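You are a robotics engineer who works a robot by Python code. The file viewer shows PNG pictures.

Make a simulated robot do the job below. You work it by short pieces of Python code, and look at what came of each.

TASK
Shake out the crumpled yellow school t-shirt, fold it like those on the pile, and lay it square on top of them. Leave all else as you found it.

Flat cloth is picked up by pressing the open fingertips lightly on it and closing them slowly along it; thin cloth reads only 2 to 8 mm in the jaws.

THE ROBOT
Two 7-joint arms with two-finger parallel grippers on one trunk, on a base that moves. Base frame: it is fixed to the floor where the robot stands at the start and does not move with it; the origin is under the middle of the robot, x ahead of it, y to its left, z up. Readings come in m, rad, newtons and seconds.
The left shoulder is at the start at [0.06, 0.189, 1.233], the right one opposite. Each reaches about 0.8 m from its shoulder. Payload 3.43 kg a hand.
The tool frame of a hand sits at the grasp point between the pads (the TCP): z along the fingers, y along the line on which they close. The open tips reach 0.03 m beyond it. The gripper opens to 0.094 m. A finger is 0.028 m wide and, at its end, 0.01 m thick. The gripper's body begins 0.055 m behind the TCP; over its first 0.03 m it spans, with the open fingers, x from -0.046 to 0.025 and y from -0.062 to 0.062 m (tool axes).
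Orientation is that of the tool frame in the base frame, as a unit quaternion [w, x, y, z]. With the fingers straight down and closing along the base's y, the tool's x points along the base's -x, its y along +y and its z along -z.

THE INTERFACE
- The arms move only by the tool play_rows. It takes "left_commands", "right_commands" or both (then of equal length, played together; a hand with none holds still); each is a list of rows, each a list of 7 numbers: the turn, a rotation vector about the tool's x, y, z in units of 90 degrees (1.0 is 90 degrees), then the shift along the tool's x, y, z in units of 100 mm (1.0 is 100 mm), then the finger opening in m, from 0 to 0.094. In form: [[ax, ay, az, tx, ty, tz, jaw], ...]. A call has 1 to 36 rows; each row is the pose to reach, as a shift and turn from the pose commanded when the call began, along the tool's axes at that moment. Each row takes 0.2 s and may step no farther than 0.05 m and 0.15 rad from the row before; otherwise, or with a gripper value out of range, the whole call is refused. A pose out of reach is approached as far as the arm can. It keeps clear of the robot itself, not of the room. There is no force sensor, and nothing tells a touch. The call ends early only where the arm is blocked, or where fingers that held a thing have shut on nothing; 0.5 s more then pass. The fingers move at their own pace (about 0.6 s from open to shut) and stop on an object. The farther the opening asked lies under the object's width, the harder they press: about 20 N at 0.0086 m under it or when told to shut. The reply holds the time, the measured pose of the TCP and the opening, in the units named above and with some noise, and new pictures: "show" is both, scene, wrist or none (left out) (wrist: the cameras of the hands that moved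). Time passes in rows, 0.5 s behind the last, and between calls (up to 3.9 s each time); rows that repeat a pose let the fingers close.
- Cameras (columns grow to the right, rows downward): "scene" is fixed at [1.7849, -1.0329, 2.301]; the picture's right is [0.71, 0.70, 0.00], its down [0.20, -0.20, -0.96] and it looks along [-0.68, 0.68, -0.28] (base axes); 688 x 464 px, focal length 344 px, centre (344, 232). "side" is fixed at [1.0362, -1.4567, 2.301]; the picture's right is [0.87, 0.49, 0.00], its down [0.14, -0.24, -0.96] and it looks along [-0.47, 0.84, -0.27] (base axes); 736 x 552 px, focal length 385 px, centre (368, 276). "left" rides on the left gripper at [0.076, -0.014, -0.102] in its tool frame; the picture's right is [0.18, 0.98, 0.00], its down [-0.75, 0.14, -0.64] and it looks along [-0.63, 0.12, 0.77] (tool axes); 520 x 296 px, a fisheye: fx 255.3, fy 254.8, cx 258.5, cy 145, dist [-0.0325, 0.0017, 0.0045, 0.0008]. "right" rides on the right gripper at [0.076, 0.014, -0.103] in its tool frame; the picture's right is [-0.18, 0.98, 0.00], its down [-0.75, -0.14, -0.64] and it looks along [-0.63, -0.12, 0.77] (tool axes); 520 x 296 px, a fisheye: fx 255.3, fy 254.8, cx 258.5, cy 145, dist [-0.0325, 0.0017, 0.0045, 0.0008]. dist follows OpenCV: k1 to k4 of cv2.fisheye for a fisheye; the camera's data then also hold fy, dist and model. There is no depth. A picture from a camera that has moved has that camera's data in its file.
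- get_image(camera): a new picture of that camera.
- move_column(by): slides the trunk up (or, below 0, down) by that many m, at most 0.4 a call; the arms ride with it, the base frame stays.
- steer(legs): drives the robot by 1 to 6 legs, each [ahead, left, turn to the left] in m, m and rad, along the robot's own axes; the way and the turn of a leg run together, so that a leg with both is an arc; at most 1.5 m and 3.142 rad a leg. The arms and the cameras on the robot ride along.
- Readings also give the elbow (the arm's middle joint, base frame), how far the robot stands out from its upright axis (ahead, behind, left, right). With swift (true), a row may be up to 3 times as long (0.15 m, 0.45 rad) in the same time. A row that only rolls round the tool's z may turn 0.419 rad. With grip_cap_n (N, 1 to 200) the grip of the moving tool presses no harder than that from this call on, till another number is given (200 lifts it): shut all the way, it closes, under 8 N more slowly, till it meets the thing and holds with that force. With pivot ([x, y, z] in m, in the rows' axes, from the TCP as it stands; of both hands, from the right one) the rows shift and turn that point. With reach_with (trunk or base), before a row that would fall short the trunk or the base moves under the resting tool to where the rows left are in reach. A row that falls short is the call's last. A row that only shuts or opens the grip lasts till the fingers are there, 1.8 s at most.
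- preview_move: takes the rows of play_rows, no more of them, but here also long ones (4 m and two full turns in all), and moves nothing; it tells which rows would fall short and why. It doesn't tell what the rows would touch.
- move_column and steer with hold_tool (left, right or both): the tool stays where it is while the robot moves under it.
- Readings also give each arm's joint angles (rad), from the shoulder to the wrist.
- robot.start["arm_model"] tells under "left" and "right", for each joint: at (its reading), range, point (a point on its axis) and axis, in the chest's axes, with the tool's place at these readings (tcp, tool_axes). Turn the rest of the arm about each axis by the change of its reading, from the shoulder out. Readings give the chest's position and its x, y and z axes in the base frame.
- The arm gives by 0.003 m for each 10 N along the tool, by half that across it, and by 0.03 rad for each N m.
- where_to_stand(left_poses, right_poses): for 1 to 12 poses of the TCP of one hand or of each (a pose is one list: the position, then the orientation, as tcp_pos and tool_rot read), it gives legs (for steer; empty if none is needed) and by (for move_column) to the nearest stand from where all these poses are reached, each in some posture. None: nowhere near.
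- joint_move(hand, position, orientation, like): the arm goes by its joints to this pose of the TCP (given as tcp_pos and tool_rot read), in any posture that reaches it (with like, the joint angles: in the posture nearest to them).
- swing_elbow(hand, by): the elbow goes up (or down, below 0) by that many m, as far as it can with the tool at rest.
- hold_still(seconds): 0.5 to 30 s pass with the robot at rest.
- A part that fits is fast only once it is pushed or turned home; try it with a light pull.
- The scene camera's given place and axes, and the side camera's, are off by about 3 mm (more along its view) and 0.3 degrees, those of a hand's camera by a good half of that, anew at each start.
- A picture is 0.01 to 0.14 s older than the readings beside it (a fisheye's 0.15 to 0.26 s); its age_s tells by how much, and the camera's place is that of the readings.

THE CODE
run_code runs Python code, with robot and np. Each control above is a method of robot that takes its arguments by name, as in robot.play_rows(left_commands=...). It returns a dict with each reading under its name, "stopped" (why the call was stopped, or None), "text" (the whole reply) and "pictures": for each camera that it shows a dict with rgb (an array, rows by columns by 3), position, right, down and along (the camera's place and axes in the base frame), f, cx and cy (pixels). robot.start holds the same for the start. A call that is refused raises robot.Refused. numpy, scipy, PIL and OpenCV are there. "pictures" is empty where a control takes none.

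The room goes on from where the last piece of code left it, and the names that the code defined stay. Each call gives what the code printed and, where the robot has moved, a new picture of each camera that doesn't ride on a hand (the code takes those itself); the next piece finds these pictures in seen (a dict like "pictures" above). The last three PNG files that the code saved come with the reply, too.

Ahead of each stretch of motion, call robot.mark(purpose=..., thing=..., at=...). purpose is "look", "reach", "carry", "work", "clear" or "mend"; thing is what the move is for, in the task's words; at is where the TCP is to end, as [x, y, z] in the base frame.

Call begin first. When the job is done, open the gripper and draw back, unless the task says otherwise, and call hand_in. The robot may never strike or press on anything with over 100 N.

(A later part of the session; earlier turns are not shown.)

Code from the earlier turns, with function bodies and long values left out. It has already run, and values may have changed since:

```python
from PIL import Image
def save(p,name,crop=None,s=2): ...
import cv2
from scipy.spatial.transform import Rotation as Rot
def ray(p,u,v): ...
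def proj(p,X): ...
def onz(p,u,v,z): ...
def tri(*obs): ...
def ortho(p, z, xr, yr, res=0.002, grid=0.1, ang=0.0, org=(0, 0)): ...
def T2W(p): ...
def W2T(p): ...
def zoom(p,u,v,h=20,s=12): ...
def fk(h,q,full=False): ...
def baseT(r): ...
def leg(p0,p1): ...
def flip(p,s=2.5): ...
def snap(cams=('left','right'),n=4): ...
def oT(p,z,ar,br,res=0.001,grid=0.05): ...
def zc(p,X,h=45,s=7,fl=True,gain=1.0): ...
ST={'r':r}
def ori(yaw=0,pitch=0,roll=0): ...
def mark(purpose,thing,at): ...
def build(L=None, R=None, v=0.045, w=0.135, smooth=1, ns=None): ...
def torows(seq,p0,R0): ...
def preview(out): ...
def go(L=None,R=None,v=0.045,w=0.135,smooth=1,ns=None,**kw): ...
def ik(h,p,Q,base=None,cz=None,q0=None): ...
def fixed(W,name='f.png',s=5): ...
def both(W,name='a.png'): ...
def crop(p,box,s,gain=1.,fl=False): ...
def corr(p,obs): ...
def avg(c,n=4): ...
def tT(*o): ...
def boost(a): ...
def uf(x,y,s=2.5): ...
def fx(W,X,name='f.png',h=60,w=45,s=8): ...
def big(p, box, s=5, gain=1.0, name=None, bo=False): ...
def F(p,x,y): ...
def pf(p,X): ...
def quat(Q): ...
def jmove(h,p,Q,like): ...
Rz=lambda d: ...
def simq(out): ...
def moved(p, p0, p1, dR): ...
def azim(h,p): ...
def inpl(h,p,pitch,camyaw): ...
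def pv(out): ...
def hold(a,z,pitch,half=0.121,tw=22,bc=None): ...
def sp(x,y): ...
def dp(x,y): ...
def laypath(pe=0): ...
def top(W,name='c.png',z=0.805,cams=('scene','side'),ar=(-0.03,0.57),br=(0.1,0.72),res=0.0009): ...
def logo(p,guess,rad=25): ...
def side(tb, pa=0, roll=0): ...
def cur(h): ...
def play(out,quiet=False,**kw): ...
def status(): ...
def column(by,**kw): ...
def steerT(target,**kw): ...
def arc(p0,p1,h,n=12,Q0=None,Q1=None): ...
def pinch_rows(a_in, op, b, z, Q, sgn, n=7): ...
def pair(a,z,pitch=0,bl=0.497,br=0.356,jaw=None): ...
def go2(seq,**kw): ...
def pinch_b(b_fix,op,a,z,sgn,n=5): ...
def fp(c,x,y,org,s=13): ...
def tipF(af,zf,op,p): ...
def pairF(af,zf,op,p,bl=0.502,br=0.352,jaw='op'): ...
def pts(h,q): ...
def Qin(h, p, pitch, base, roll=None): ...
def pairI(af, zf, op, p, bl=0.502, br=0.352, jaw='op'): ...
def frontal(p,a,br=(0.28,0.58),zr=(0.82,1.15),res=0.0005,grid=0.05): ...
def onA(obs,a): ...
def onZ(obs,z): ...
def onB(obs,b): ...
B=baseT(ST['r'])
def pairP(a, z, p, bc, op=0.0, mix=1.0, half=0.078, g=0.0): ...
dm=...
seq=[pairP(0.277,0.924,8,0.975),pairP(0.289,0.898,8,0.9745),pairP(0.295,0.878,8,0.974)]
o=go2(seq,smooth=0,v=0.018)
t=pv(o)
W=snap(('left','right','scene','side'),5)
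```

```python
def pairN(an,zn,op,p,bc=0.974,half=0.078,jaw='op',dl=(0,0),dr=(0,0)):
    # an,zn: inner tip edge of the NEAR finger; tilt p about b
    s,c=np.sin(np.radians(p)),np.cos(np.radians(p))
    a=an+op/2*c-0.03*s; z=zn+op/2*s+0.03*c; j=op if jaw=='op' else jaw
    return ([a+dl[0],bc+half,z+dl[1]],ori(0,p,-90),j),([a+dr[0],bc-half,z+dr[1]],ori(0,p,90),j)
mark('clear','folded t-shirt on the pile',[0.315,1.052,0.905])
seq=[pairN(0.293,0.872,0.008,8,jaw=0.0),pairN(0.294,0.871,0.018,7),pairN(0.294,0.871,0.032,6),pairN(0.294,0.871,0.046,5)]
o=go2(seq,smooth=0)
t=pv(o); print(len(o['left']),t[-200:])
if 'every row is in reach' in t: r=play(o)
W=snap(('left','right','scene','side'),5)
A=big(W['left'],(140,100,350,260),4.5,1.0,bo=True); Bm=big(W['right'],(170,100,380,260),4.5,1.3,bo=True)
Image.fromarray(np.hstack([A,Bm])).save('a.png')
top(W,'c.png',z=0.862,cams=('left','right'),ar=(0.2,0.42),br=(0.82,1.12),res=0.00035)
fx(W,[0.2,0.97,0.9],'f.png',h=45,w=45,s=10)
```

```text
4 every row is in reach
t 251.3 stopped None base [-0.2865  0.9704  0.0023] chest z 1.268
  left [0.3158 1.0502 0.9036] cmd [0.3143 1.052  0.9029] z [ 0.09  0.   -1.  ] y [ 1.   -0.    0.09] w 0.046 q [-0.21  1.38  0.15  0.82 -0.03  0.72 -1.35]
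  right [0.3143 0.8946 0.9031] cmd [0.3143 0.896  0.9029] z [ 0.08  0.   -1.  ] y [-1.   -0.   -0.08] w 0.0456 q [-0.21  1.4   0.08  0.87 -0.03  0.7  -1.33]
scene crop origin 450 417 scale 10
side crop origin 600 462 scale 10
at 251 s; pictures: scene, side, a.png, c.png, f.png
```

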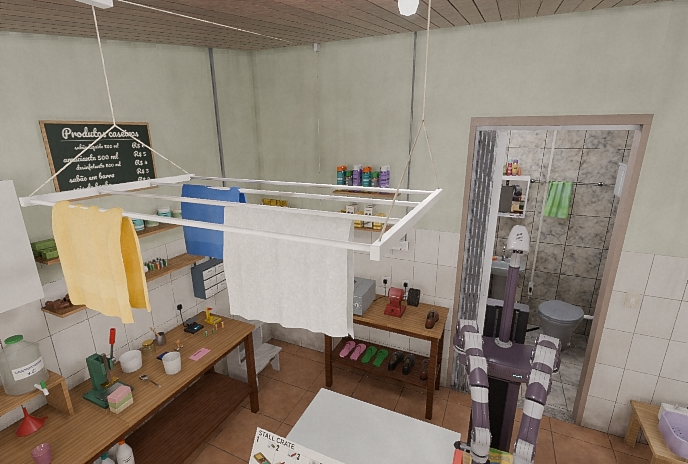

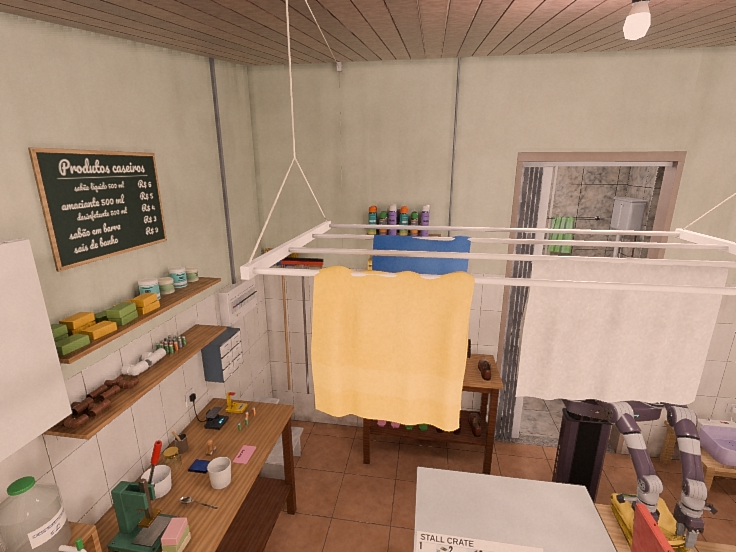

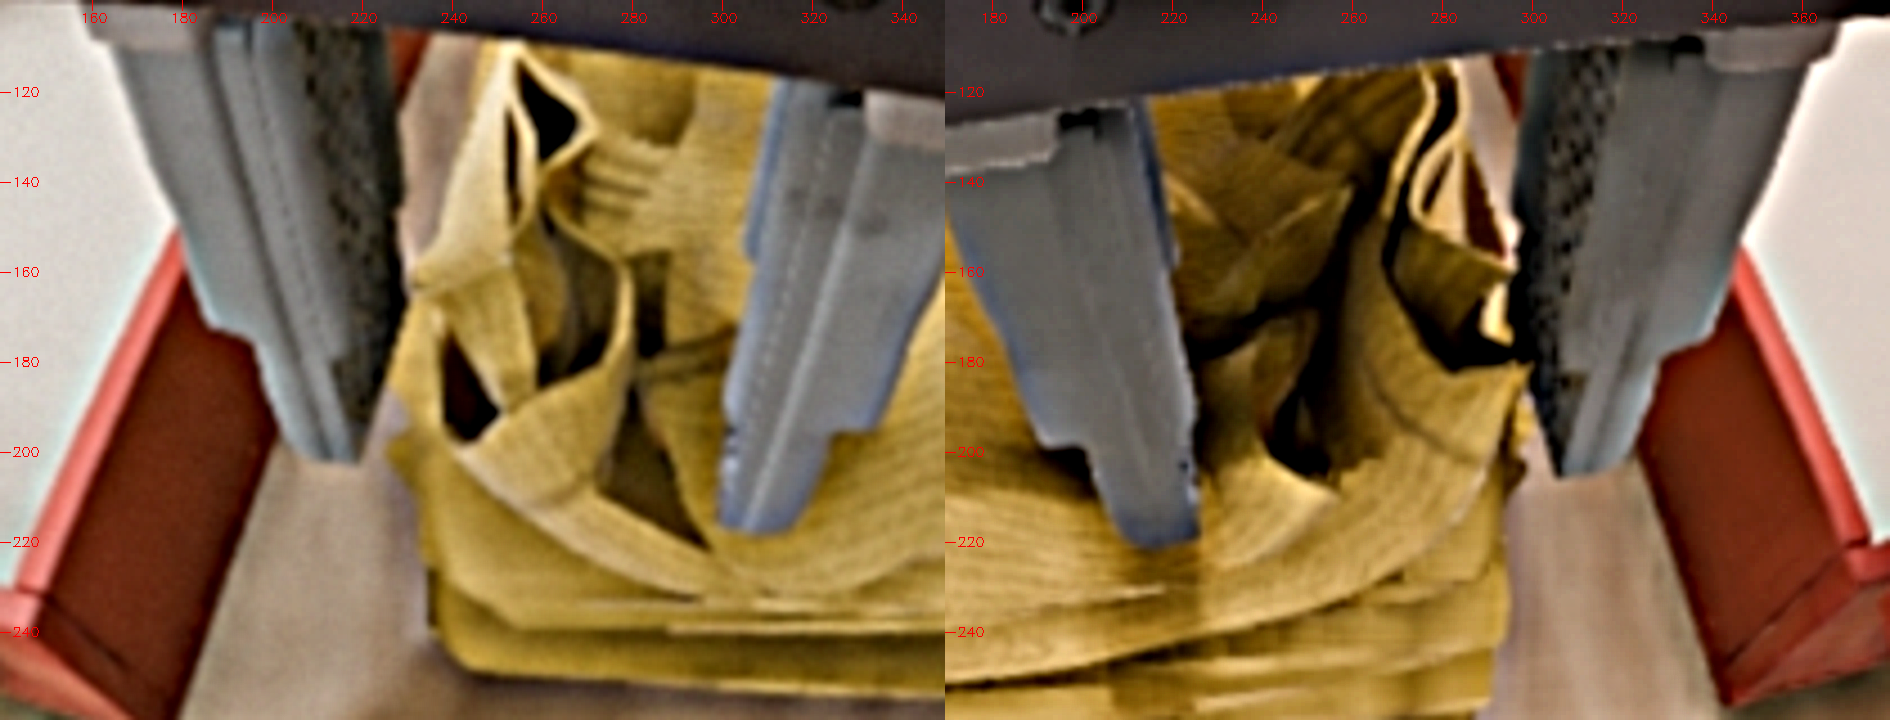

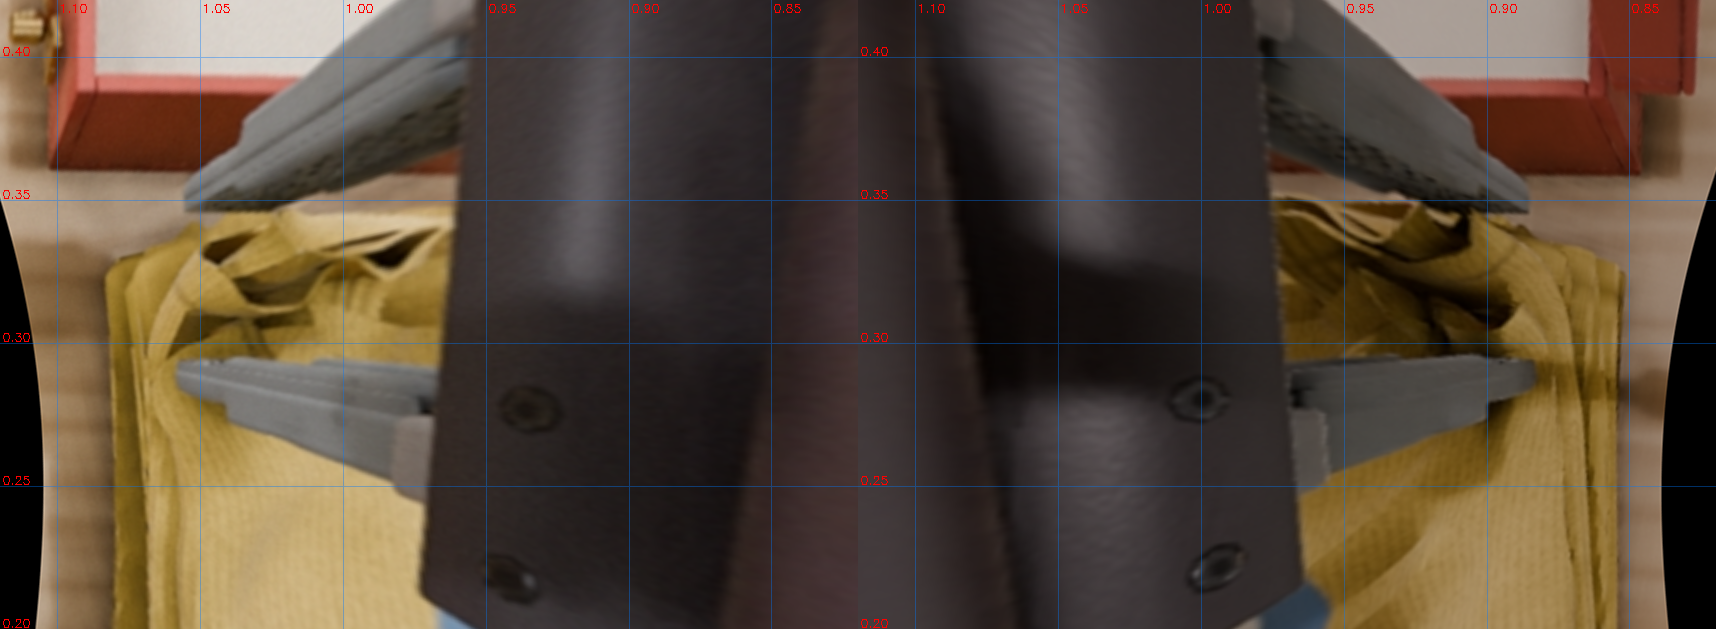

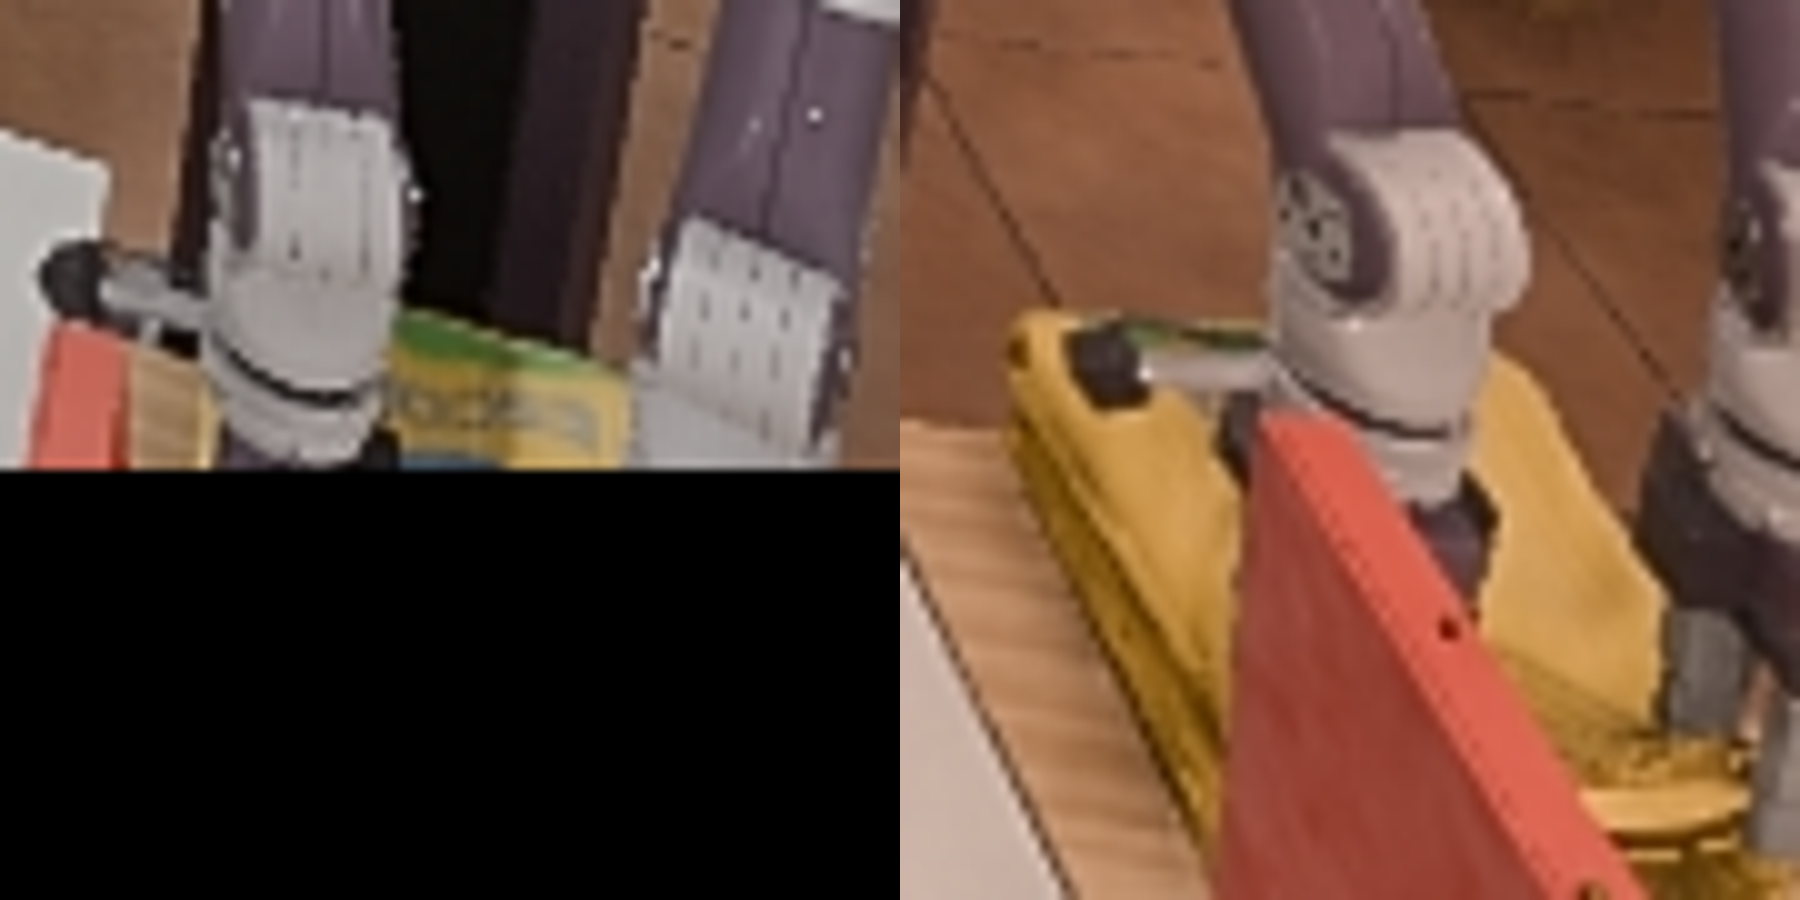

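```python
mark('clear','folded t-shirt on the pile',[0.305,1.066,0.985])
seq=[pairN(0.296,0.885,0.046,5),pairN(0.294,0.915,0.048,7,half=0.083),pairN(0.285,0.955,0.05,10,half=0.092)]
o=go2(seq,smooth=0)
t=pv(o); print(len(o['left']),t[-200:])
if 'every row is in reach' in t: r=play(o)
W=snap(('left','right','scene','side'),6)
both(W,'a.png'); Image.open('a.png').resize((1040,1184),Image.BICUBIC).save('a.png')
top(W,'c.png',z=0.868,cams=('left','right'),ar=(0.07,0.42),br=(0.82,1.12),res=0.00035)
fx(W,[0.2,0.97,0.9],'f.png',h=45,w=45,s=10)
```

```text
3 every row is in reach
t 253.2 stopped None base [-0.2865  0.9704  0.0023] chest z 1.2679
  left [0.3055 1.064  0.9884] cmd [0.3044 1.066  0.9889] z [ 0.18  0.   -0.98] y [ 0.98 -0.    0.18] w 0.0488 q [-0.19  1.    0.26  1.13 -0.06  0.56 -1.34]
  right [0.3033 0.8792 0.9901] cmd [0.3044 0.882  0.9889] z [ 0.17 -0.   -0.99] y [-0.99  0.   -0.17] w 0.0484 q [-0.2   1.03  0.18  1.21 -0.07  0.55 -1.31]
scene crop origin 450 417 scale 10
side crop origin 600 462 scale 10
at 253 s; pictures: scene, side, a.png, c.png, f.png
```

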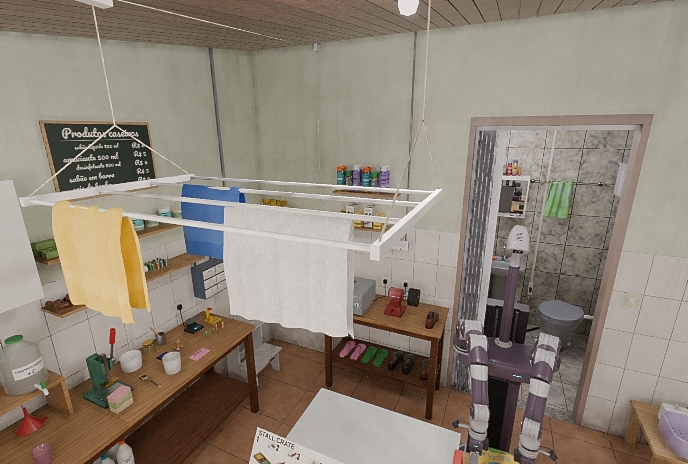

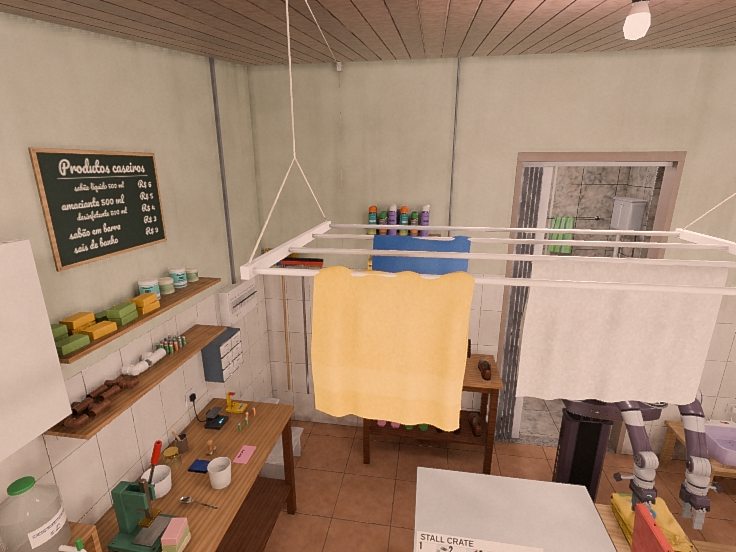

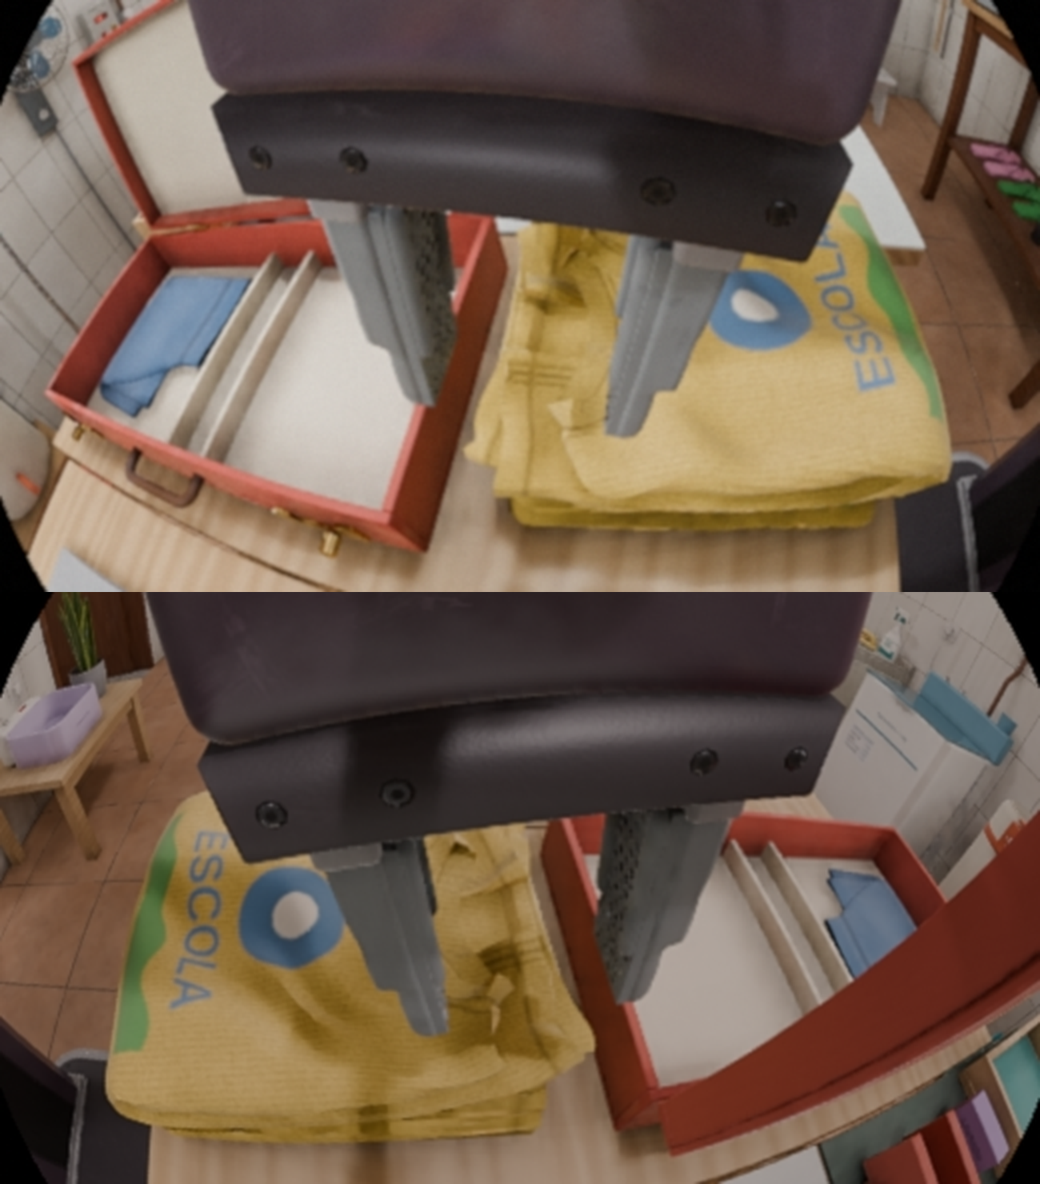

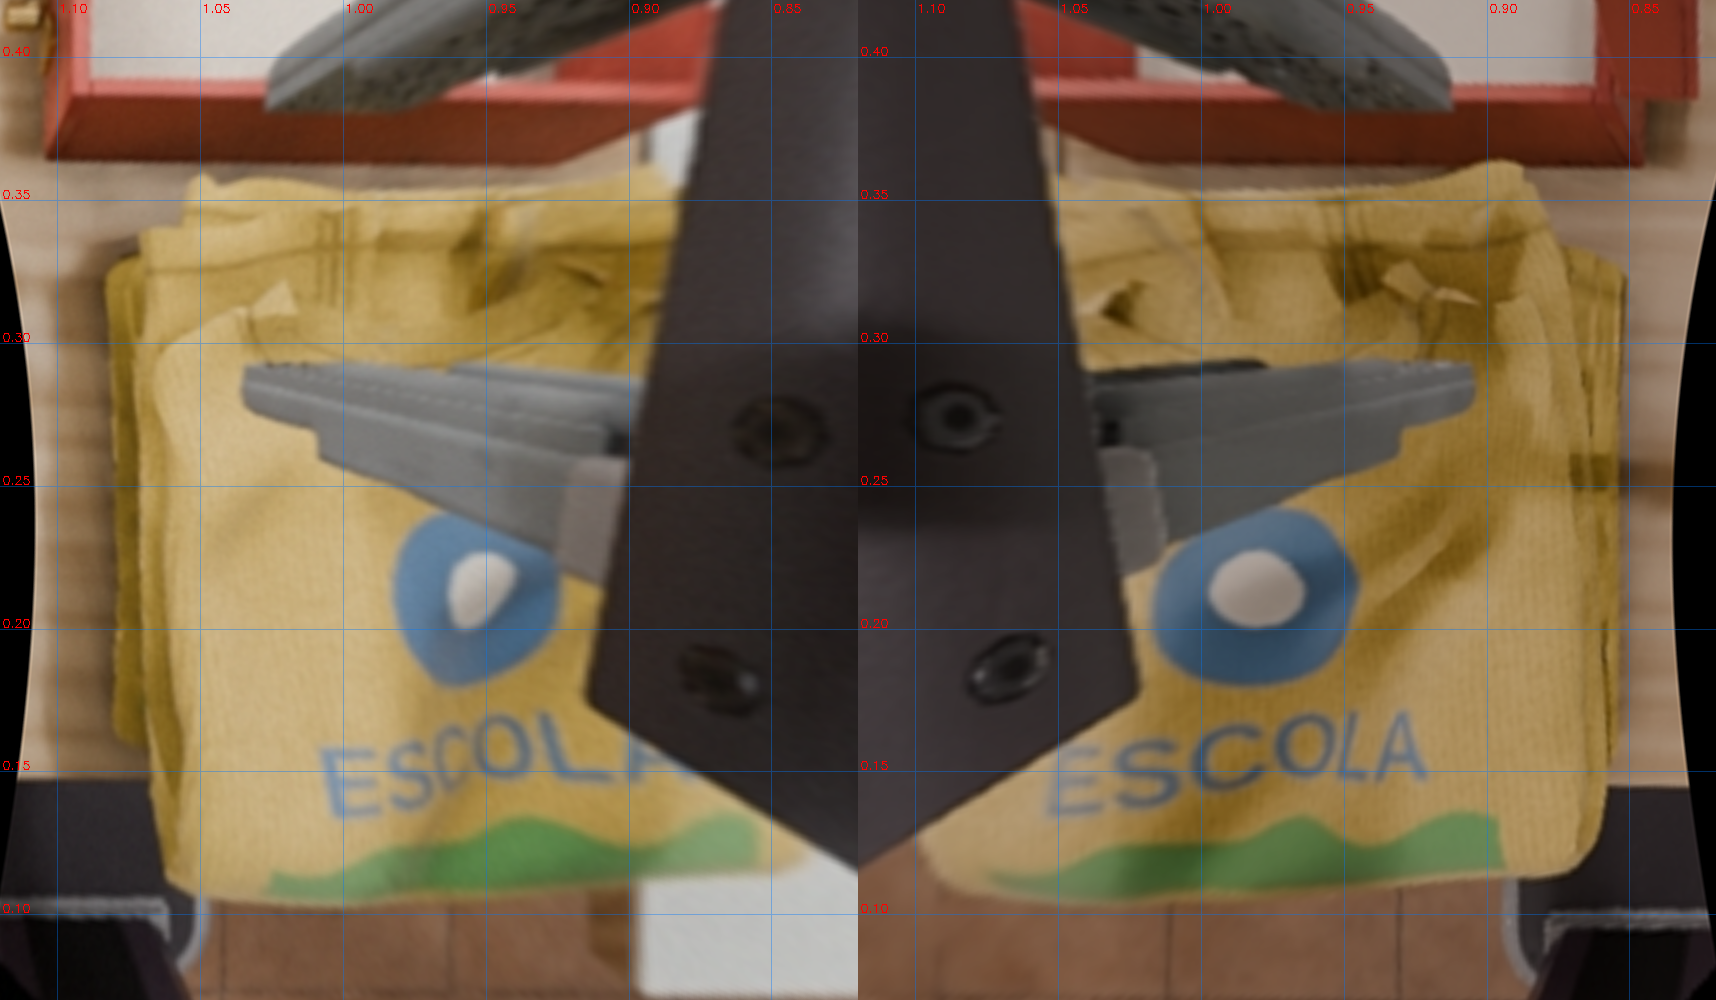

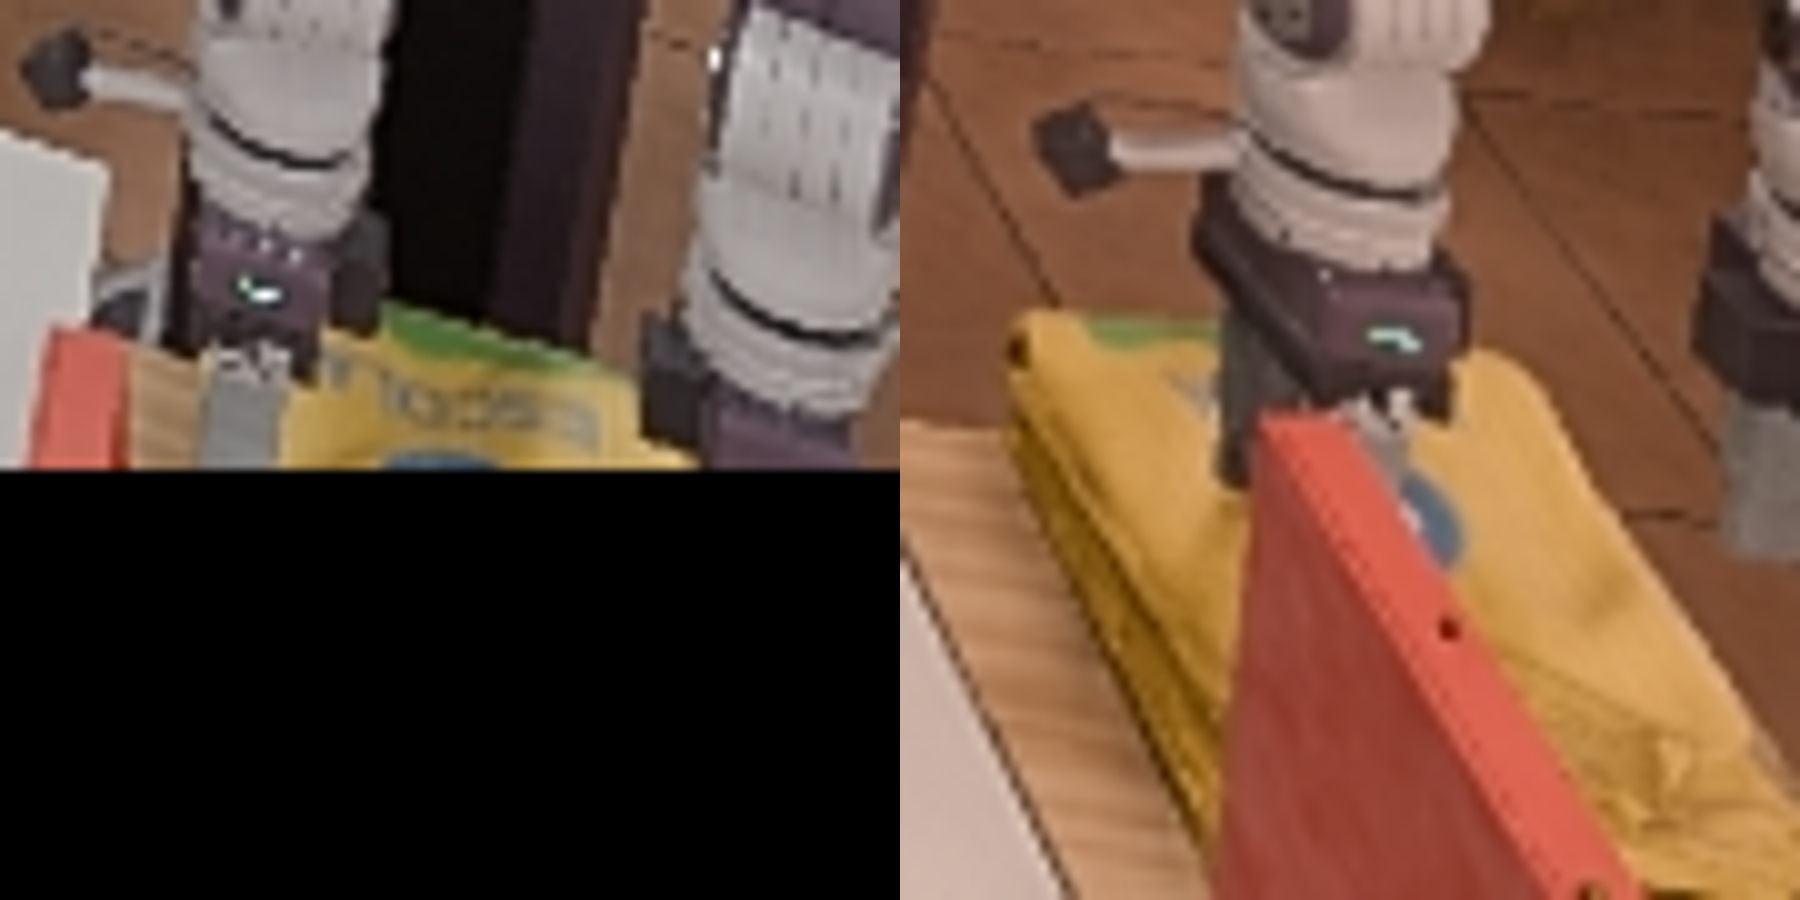

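```python
W=snap(('left','right'),12); W1=W
A=big(W['left'],(225,105,325,265),8,1.0,bo=True); Bm=big(W['right'],(205,105,305,280),8,1.3,bo=True)
h=max(A.shape[0],Bm.shape[0]); A=np.pad(A,((0,h-A.shape[0]),(0,0),(0,0)))
Image.fromarray(np.hstack([A,Bm])).save('a.png')
def enh(a,s=12,k=1.0):
    g=a.astype(np.float32); bl=cv2.GaussianBlur(g,(0,0),s); return np.clip(g+(g-bl)*k,0,255).astype(np.uint8)
Image.fromarray(np.vstack([enh(oT(W[c],0.868,(0.27,0.38),(0.84,1.10),0.00016,0.02),25) for c in ('left','right')])).save('c.png')
for c in ('left','right'): print(c,W2T(W[c]['position']))
```

```text
left [0.2736 1.1405 1.0871]
right [0.2708 0.8017 1.0885]
at 253 s; pictures: a.png, c.png
```

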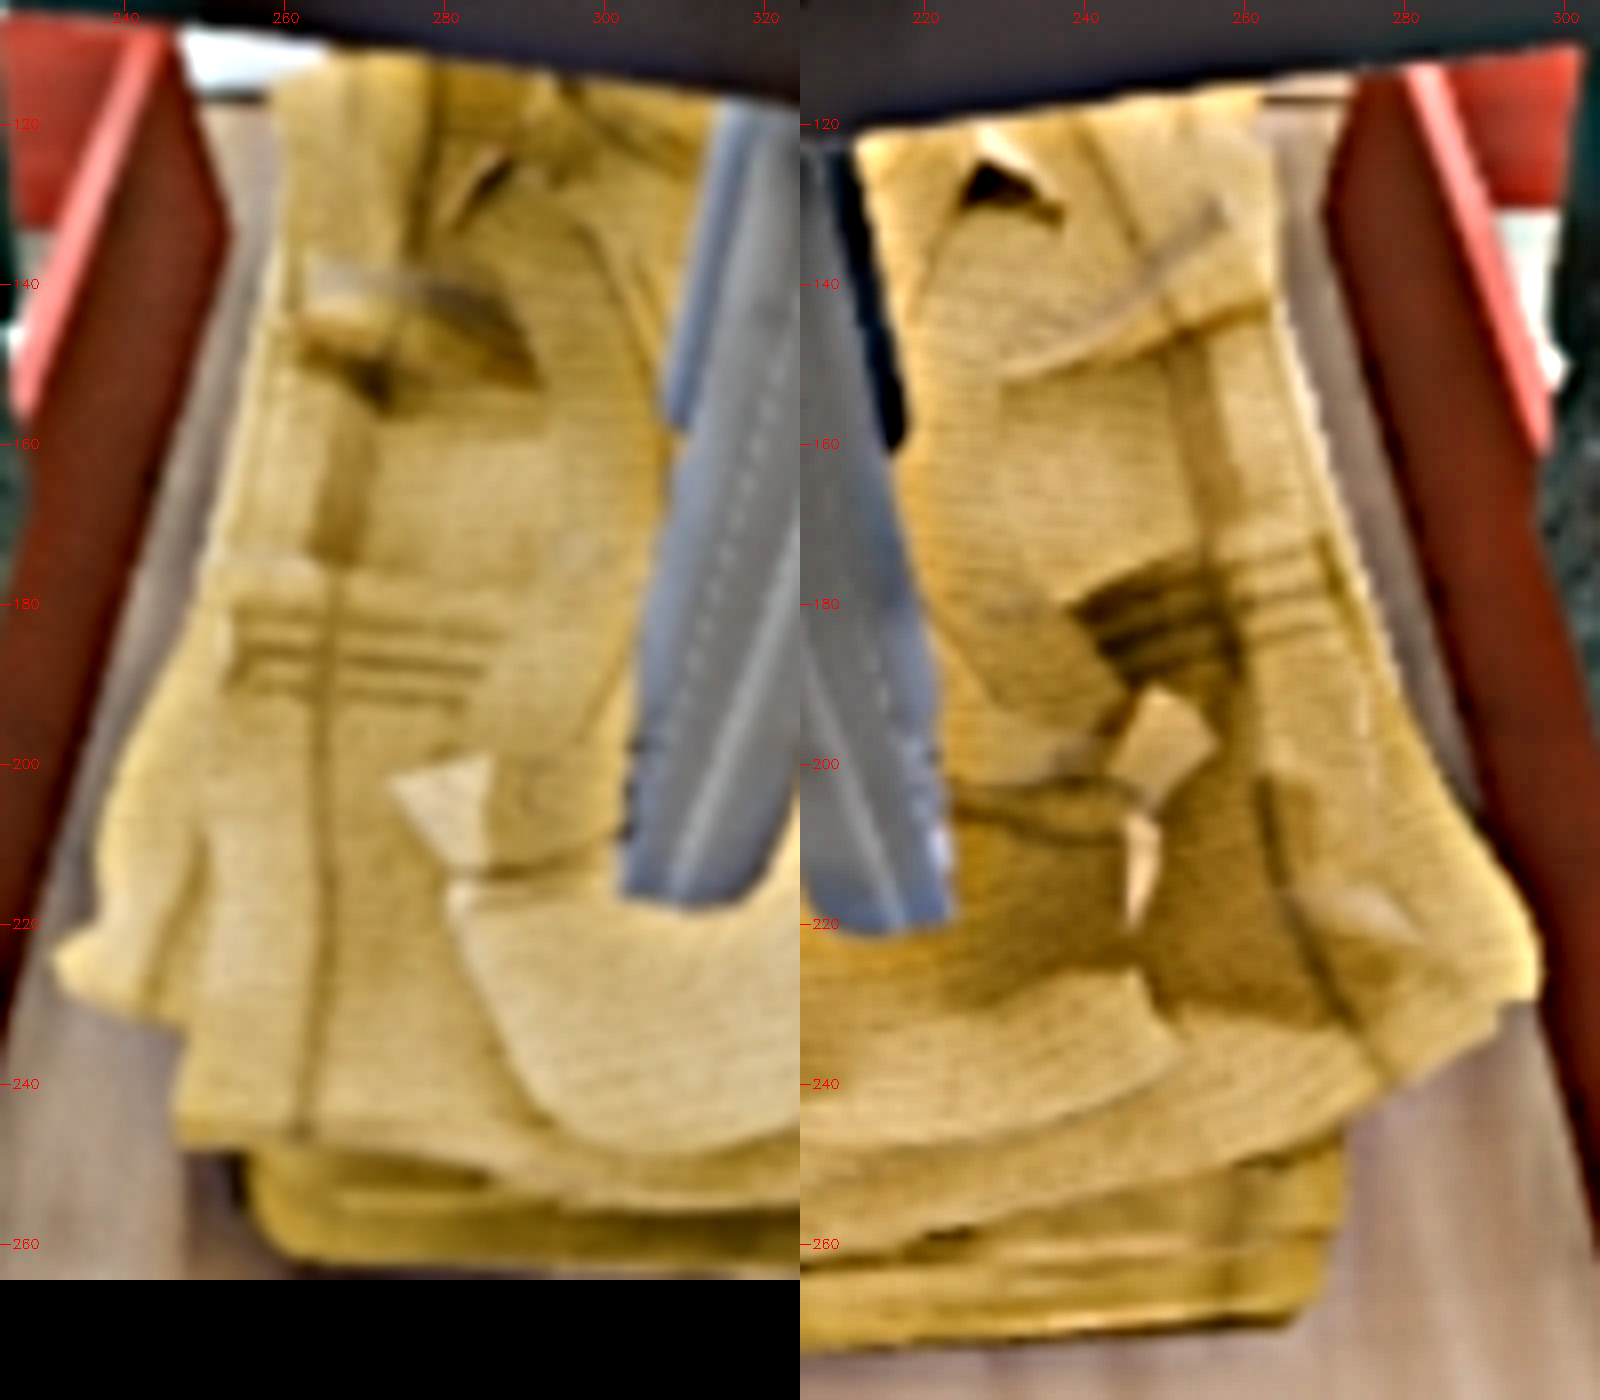

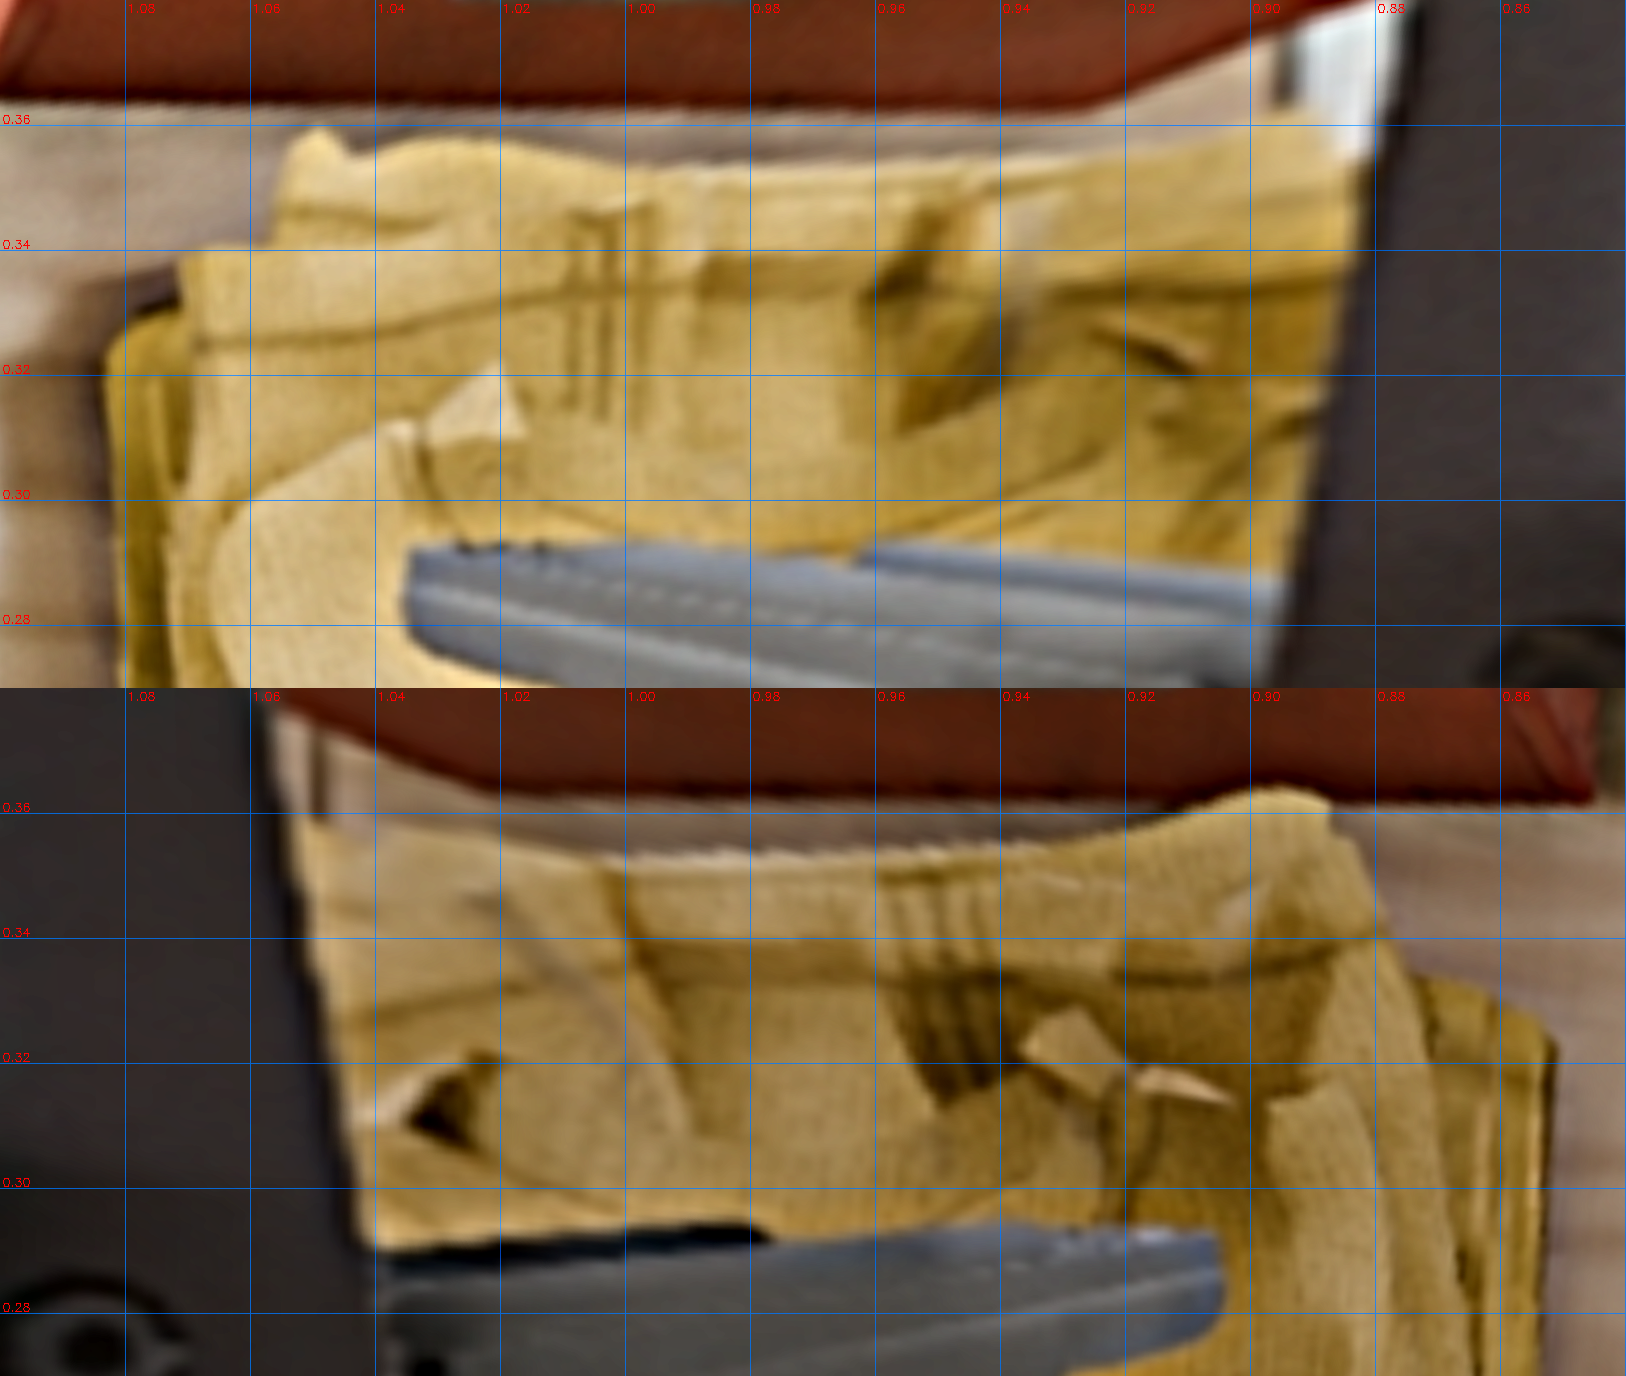

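```python
def one(h,an,b,zn,op,p,jaw='op'):
    s,c=np.sin(np.radians(p)),np.cos(np.radians(p))
    return ([an+op/2*c-0.03*s,b,zn+op/2*s+0.03*c],ori(0,p,-90 if h=='left' else 90),op if jaw=='op' else jaw)
bL,bR=1.0485,0.8985
def two(aL,aR,z,op,p,jaw='op',zR=None,b=None):
    b=b or (bL,bR); return one('left',aL,b[0],z,op,p,jaw),one('right',aR,b[1],z if zR is None else zR,op,p,jaw)
mark('mend','shoulders of the t-shirt, to draw the front over the hem',[0.30,1.0485,0.894])
o=go2([two(0.283,0.289,0.92,0.04,5,b=(1.054,0.893)),two(0.283,0.291,0.884,0.036,2)],smooth=0)
t=pv(o); print(len(o['left']),t[-200:])
if 'every row is in reach' in t: r=play(o)
W=snap(('left','right'),10); W2=W
A=big(W['left'],(190,105,340,265),6,1.0,bo=True); Bm=big(W['right'],(185,105,335,265),6,1.3,bo=True)
Image.fromarray(np.hstack([A,Bm])).save('a.png')
Image.fromarray(np.vstack([np.hstack([enh(oT(X['left'],0.868,(0.26,0.37),(0.98,1.10),0.00016,0.02),25),enh(oT(X['right'],0.868,(0.26,0.37),(0.84,0.96),0.00016,0.02),25)]) for X in (W1,W2)])).save('c.png')
for c in ('left','right'): print(c,W2T(W[c]['position']))
```

```text
2 every row is in reach
t 254.8 stopped None base [-0.2865  0.9704  0.0023] chest z 1.2679
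  left [0.3011 1.0464 0.9152] cmd [0.2999 1.0485 0.9146] z [ 0.04  0.   -1.  ] y [ 1.   -0.    0.04] w 0.036 q [-0.22  1.31  0.17  0.86 -0.02  0.75 -1.35]
  right [0.308  0.8968 0.9142] cmd [0.3079 0.8985 0.9146] z [ 0.03  0.   -1.  ] y [-1.    0.   -0.03] w 0.0356 q [-0.22  1.38  0.08  0.87 -0.01  0.78 -1.34]
left [0.2832 1.1231 1.0174]
right [0.2894 0.8191 1.0159]
at 255 s; pictures: scene, side, a.png, c.png
```

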